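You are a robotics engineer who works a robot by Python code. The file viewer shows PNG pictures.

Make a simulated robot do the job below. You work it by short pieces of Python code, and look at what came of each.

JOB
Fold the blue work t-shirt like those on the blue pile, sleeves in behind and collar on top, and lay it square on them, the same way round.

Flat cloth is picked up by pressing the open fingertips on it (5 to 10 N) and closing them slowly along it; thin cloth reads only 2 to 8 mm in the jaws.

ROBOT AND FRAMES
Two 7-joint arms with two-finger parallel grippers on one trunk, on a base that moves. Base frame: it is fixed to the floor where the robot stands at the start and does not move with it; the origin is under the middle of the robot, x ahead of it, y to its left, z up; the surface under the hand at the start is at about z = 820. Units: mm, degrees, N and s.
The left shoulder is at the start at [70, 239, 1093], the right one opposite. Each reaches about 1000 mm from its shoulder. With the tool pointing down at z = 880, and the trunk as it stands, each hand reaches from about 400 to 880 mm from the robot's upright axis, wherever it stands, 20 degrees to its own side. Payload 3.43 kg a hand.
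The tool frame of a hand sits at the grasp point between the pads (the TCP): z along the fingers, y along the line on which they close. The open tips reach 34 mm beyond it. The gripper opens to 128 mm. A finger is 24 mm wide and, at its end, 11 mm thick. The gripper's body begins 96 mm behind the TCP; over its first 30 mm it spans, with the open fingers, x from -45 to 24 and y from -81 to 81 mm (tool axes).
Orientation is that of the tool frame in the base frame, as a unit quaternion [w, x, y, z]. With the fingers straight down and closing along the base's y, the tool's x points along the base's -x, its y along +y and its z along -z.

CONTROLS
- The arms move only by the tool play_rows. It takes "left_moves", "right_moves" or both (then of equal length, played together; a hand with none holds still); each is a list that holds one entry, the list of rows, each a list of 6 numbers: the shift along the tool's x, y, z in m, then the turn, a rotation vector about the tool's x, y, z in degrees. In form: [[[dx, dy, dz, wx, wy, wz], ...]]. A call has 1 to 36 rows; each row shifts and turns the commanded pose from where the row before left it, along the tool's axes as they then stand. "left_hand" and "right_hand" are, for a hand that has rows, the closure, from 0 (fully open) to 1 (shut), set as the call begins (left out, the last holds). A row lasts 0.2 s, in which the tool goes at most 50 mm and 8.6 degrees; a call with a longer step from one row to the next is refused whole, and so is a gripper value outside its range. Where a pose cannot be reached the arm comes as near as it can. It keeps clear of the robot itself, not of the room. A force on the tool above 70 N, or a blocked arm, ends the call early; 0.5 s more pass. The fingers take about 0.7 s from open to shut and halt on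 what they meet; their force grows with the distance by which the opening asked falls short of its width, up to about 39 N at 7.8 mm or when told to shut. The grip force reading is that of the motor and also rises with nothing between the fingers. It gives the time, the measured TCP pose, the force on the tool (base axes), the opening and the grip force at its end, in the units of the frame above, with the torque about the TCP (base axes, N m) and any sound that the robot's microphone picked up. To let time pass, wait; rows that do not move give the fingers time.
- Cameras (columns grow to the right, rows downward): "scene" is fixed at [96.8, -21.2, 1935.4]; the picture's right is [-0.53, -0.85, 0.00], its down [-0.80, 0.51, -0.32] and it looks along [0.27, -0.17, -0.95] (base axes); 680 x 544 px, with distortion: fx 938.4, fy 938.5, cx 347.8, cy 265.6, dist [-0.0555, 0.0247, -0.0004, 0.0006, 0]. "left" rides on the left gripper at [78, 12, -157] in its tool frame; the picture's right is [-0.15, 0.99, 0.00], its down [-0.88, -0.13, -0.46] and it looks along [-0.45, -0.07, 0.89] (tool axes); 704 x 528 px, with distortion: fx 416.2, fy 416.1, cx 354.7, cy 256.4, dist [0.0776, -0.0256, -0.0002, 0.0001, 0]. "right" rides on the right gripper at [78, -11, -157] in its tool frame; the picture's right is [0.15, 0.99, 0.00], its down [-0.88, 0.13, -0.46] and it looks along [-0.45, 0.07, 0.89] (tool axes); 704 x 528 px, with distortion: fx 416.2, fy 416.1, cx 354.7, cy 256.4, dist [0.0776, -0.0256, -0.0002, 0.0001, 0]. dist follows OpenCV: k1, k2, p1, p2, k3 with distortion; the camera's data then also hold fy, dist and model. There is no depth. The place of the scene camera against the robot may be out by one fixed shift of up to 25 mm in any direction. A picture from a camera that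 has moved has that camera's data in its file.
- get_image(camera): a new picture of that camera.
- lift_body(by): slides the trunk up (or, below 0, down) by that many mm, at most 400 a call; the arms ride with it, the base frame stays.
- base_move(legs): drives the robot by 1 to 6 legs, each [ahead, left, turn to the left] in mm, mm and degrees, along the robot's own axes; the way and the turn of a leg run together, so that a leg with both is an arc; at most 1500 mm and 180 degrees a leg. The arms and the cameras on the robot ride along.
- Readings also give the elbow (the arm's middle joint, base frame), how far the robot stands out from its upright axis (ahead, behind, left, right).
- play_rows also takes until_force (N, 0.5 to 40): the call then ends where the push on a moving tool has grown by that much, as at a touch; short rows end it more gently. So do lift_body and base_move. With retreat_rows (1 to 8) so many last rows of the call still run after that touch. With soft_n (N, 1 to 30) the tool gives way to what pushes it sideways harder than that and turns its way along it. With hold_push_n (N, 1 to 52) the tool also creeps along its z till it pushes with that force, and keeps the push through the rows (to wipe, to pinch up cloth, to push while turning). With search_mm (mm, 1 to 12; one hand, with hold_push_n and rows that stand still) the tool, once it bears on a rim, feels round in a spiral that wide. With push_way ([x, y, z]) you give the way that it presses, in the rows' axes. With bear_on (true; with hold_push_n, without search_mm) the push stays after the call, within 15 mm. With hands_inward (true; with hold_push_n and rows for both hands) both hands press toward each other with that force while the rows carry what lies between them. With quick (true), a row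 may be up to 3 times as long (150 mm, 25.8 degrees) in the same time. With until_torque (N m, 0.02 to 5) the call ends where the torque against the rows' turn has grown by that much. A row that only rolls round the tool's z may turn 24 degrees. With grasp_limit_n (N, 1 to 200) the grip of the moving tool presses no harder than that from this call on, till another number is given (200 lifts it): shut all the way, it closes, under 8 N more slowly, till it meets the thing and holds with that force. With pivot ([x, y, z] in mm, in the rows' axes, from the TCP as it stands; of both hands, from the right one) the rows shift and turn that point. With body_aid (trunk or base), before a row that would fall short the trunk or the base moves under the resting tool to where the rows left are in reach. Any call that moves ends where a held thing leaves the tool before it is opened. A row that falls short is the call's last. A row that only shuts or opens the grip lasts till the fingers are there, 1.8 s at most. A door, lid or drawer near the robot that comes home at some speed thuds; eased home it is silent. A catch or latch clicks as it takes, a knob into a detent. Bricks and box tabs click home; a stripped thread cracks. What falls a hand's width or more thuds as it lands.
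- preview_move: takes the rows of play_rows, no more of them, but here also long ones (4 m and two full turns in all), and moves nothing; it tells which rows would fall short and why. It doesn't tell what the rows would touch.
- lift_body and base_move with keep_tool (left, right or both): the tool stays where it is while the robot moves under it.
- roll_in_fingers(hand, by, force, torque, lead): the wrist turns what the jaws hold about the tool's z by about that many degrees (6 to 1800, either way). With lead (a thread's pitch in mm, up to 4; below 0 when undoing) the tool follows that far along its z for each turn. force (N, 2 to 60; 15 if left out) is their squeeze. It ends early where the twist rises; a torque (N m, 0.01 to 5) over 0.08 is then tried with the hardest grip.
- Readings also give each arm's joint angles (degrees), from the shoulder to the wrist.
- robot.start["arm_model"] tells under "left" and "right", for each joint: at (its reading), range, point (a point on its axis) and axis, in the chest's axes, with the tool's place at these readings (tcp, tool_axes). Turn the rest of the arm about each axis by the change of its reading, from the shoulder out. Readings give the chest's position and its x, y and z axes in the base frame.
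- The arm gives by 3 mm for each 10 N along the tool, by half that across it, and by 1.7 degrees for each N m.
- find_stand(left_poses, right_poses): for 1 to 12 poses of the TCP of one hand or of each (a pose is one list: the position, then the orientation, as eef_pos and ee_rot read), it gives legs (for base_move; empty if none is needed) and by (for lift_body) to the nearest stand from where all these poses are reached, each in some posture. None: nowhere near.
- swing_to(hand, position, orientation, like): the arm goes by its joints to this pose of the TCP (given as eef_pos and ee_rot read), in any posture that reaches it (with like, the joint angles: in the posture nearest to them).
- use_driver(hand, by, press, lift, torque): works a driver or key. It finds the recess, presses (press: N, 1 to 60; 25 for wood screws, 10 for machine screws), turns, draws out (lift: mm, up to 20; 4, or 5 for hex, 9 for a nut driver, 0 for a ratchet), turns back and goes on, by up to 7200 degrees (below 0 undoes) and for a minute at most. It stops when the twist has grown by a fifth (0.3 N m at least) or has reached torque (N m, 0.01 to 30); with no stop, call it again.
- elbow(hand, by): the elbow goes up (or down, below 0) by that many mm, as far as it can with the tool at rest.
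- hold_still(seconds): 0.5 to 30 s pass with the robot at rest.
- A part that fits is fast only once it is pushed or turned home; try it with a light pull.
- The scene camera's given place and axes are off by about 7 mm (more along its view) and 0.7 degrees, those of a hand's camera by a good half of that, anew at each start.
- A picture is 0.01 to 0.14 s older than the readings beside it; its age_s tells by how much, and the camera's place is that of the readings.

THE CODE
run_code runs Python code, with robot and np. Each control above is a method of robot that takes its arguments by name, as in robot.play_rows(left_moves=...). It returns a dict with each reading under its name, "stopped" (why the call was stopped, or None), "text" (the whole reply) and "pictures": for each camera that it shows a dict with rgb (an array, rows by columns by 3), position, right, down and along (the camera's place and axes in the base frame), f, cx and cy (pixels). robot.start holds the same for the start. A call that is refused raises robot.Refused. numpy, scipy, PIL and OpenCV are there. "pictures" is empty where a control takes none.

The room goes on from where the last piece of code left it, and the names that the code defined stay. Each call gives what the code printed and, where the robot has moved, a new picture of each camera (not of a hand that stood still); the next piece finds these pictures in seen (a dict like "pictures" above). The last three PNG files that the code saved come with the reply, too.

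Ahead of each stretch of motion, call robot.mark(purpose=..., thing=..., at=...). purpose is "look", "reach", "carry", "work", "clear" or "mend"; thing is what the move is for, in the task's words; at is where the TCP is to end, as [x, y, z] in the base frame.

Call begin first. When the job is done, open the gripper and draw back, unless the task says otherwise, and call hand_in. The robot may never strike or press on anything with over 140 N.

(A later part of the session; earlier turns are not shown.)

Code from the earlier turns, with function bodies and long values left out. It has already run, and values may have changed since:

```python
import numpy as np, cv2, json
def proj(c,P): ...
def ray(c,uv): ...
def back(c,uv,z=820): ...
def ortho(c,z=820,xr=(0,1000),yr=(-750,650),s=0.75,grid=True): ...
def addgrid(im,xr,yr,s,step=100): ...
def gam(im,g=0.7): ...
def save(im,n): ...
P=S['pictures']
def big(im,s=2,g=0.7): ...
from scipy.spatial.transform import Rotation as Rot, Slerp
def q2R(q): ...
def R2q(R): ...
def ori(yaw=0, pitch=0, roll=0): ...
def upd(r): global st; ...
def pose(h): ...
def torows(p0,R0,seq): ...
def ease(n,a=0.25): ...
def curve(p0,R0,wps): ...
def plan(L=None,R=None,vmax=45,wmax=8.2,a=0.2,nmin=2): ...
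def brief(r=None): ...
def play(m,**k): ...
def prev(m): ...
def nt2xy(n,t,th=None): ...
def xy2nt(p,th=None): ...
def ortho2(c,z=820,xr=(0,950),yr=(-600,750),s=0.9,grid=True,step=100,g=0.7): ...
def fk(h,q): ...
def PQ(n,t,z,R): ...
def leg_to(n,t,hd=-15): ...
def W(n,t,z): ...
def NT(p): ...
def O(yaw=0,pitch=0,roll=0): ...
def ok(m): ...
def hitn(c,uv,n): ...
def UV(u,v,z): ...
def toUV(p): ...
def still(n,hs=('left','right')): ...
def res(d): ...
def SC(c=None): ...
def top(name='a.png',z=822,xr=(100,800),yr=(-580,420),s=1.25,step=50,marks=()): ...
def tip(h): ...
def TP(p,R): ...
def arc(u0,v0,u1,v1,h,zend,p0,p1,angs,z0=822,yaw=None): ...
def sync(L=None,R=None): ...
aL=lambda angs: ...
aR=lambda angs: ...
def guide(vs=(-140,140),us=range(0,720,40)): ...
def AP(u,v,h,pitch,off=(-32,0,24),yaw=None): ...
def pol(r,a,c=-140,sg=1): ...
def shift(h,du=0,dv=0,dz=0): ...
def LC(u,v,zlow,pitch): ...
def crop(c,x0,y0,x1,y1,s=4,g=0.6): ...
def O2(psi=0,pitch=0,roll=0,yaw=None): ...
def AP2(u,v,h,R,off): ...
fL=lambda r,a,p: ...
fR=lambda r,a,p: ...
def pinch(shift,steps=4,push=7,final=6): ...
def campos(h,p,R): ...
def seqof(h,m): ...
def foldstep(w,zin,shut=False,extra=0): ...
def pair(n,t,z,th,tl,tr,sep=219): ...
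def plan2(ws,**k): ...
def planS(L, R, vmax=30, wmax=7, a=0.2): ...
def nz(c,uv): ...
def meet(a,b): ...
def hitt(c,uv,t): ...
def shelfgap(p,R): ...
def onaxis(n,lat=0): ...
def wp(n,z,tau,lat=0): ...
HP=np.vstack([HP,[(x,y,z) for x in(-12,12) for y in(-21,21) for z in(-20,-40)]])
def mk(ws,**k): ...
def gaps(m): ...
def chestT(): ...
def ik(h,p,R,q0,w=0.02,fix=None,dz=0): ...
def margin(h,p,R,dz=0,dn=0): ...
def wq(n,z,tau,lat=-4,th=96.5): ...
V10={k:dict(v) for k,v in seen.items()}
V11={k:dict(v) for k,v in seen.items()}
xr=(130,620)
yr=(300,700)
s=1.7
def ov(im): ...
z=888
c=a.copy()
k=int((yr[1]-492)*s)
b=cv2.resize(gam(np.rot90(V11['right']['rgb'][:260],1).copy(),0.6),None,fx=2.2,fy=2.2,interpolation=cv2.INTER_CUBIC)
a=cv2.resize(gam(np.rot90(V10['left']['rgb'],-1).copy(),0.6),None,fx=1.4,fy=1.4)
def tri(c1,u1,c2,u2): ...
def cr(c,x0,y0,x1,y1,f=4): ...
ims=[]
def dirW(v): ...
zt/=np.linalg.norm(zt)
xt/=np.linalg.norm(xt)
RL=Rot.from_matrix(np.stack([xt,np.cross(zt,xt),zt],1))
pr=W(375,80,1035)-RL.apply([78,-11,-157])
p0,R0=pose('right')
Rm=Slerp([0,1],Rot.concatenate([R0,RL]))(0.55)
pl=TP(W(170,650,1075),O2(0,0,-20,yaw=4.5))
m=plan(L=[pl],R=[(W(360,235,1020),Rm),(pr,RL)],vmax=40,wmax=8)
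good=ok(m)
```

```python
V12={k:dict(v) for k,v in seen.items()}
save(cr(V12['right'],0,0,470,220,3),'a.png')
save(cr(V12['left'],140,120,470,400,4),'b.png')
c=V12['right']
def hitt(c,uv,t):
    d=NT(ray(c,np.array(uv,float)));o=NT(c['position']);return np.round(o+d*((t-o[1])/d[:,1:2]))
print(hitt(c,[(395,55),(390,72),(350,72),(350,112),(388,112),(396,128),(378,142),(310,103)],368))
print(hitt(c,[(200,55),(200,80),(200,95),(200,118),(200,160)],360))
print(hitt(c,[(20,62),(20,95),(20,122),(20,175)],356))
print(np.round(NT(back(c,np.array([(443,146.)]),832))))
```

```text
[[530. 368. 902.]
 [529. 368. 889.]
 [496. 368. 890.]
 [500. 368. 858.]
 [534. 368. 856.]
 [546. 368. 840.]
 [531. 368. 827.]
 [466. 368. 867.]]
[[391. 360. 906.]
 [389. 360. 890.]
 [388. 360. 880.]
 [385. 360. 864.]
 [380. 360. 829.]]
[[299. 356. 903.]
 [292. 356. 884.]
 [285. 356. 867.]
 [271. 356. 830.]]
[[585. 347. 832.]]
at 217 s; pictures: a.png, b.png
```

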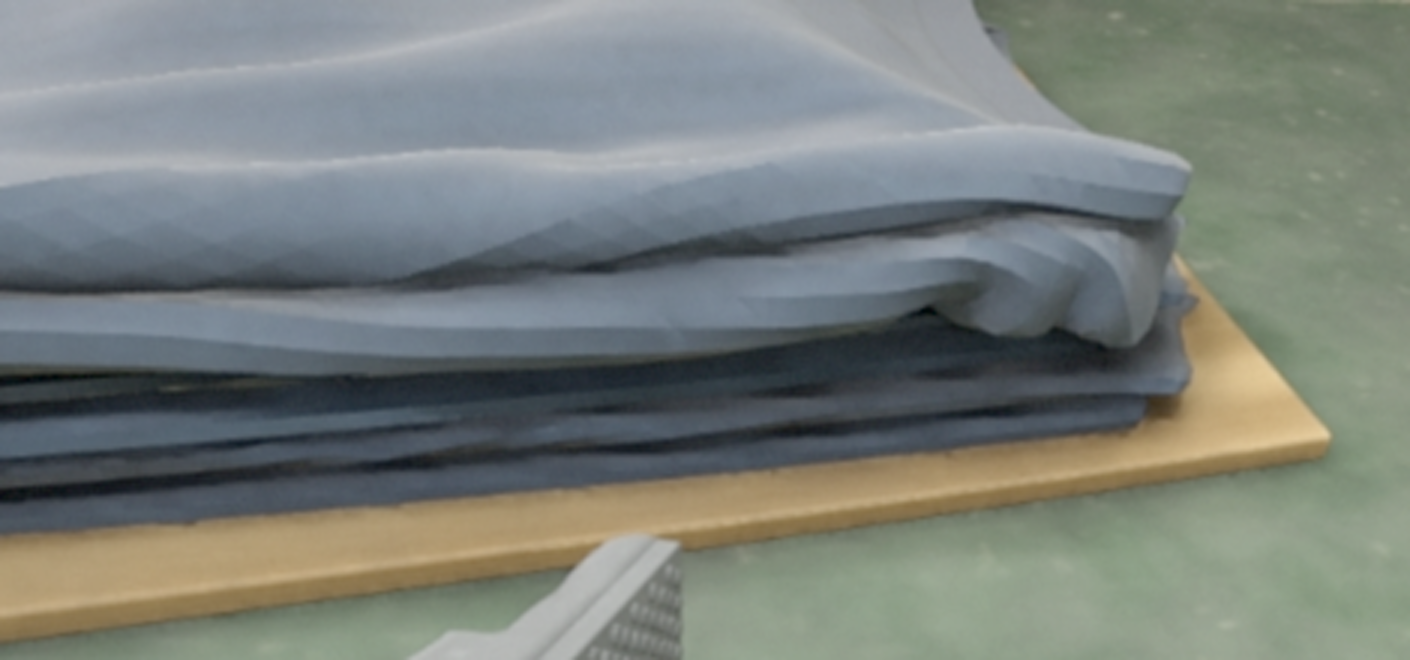

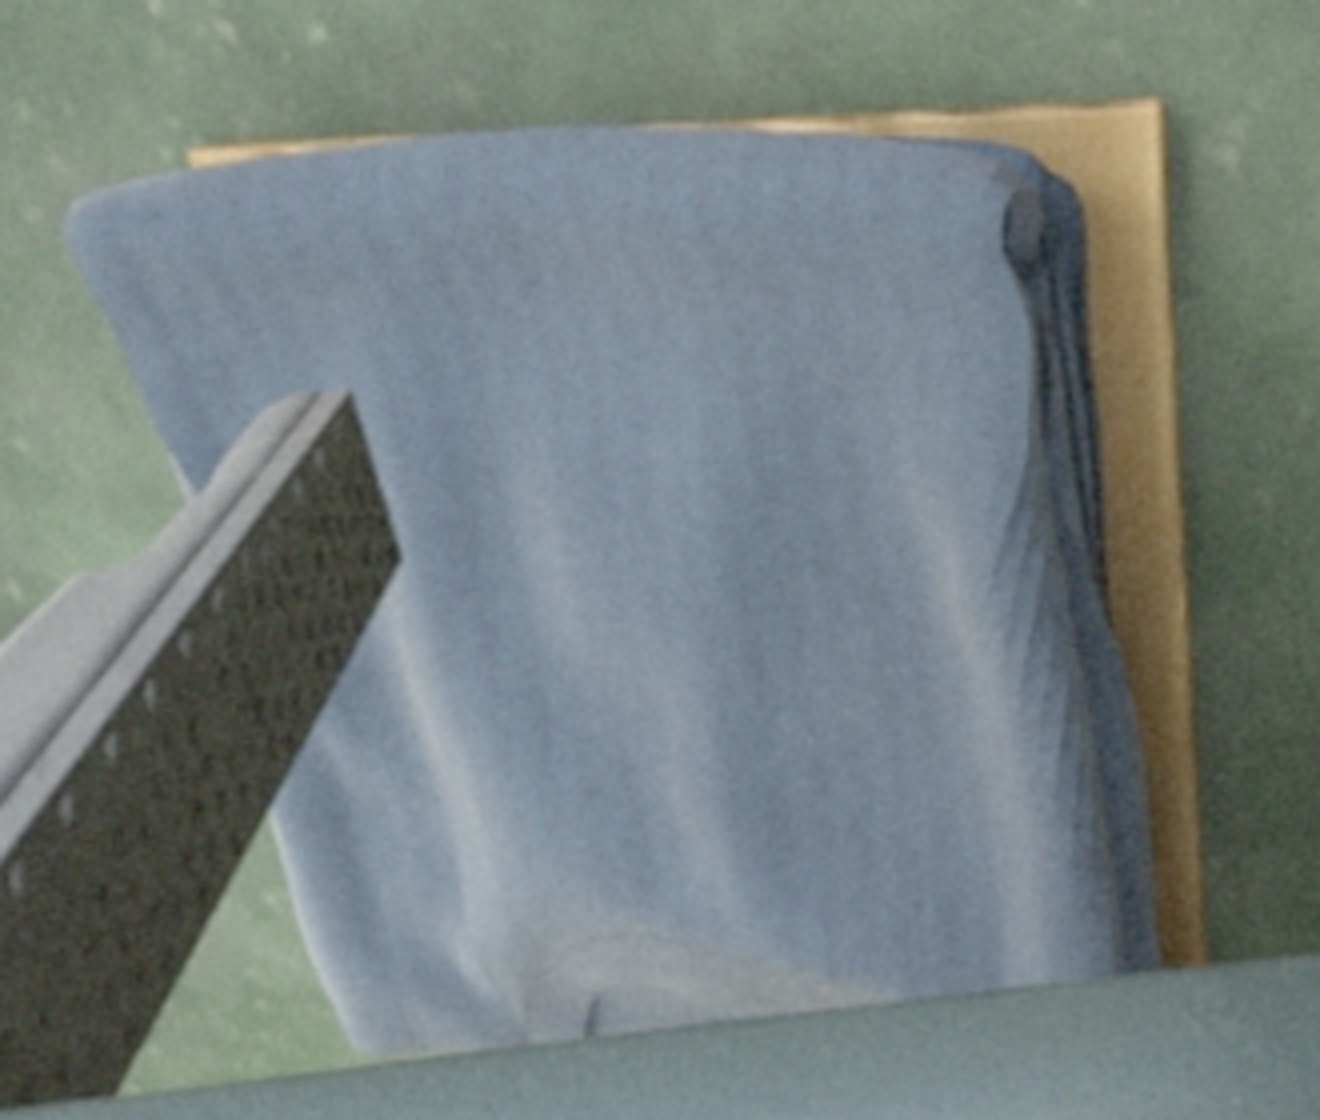

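```python
p0,R0=pose('right');pe=W(250,170,1010)
m=plan(R=[(pe,R0)],vmax=42)
if ok(m):
    robot.mark(purpose='clear',thing='folded blue work t-shirt on the blue pile',at=[float(x) for x in pe])
    r=play(m);brief(r)
```

```text
6 rows; every row is in reach
stopped: None
left [ 334.8  594.7 1106.7] [-0.013  0.089  0.981 -0.171] F [0.8, -1.3, -0.2] open 128.0 grip 0.1 elb [234.0, 986.0, 1253.0] J [104.7, 46.8, -84.9, 106.3, -68.1, 83.7, -113.8]
right [ 284.6  100.2 1010.8] [-0.247  0.74   0.367  0.506] F [0.3, -1.3, 1.1] open 127.7 grip 0.0 elb [-189.0, -102.0, 1132.0] J [76.6, 70.0, -82.9, 95.3, -30.9, 43.5, -74.8]
t 218.6 base [-264.4, 572.2, -14.9] chest [-259.7, 568.1, 1169.1]
at 219 s; pictures: scene, right
```

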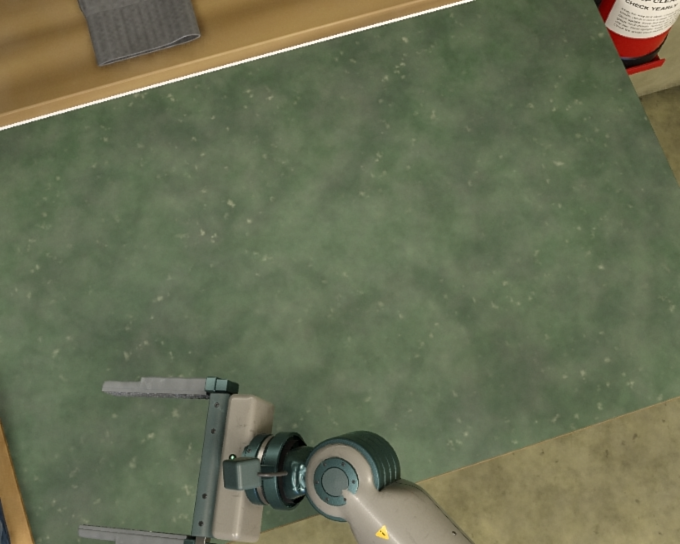

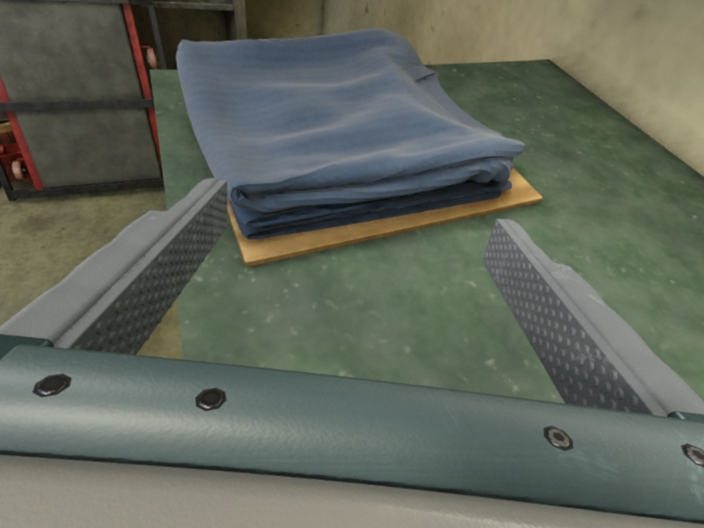

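Request:
hand_in()

```text
Handed in.
```

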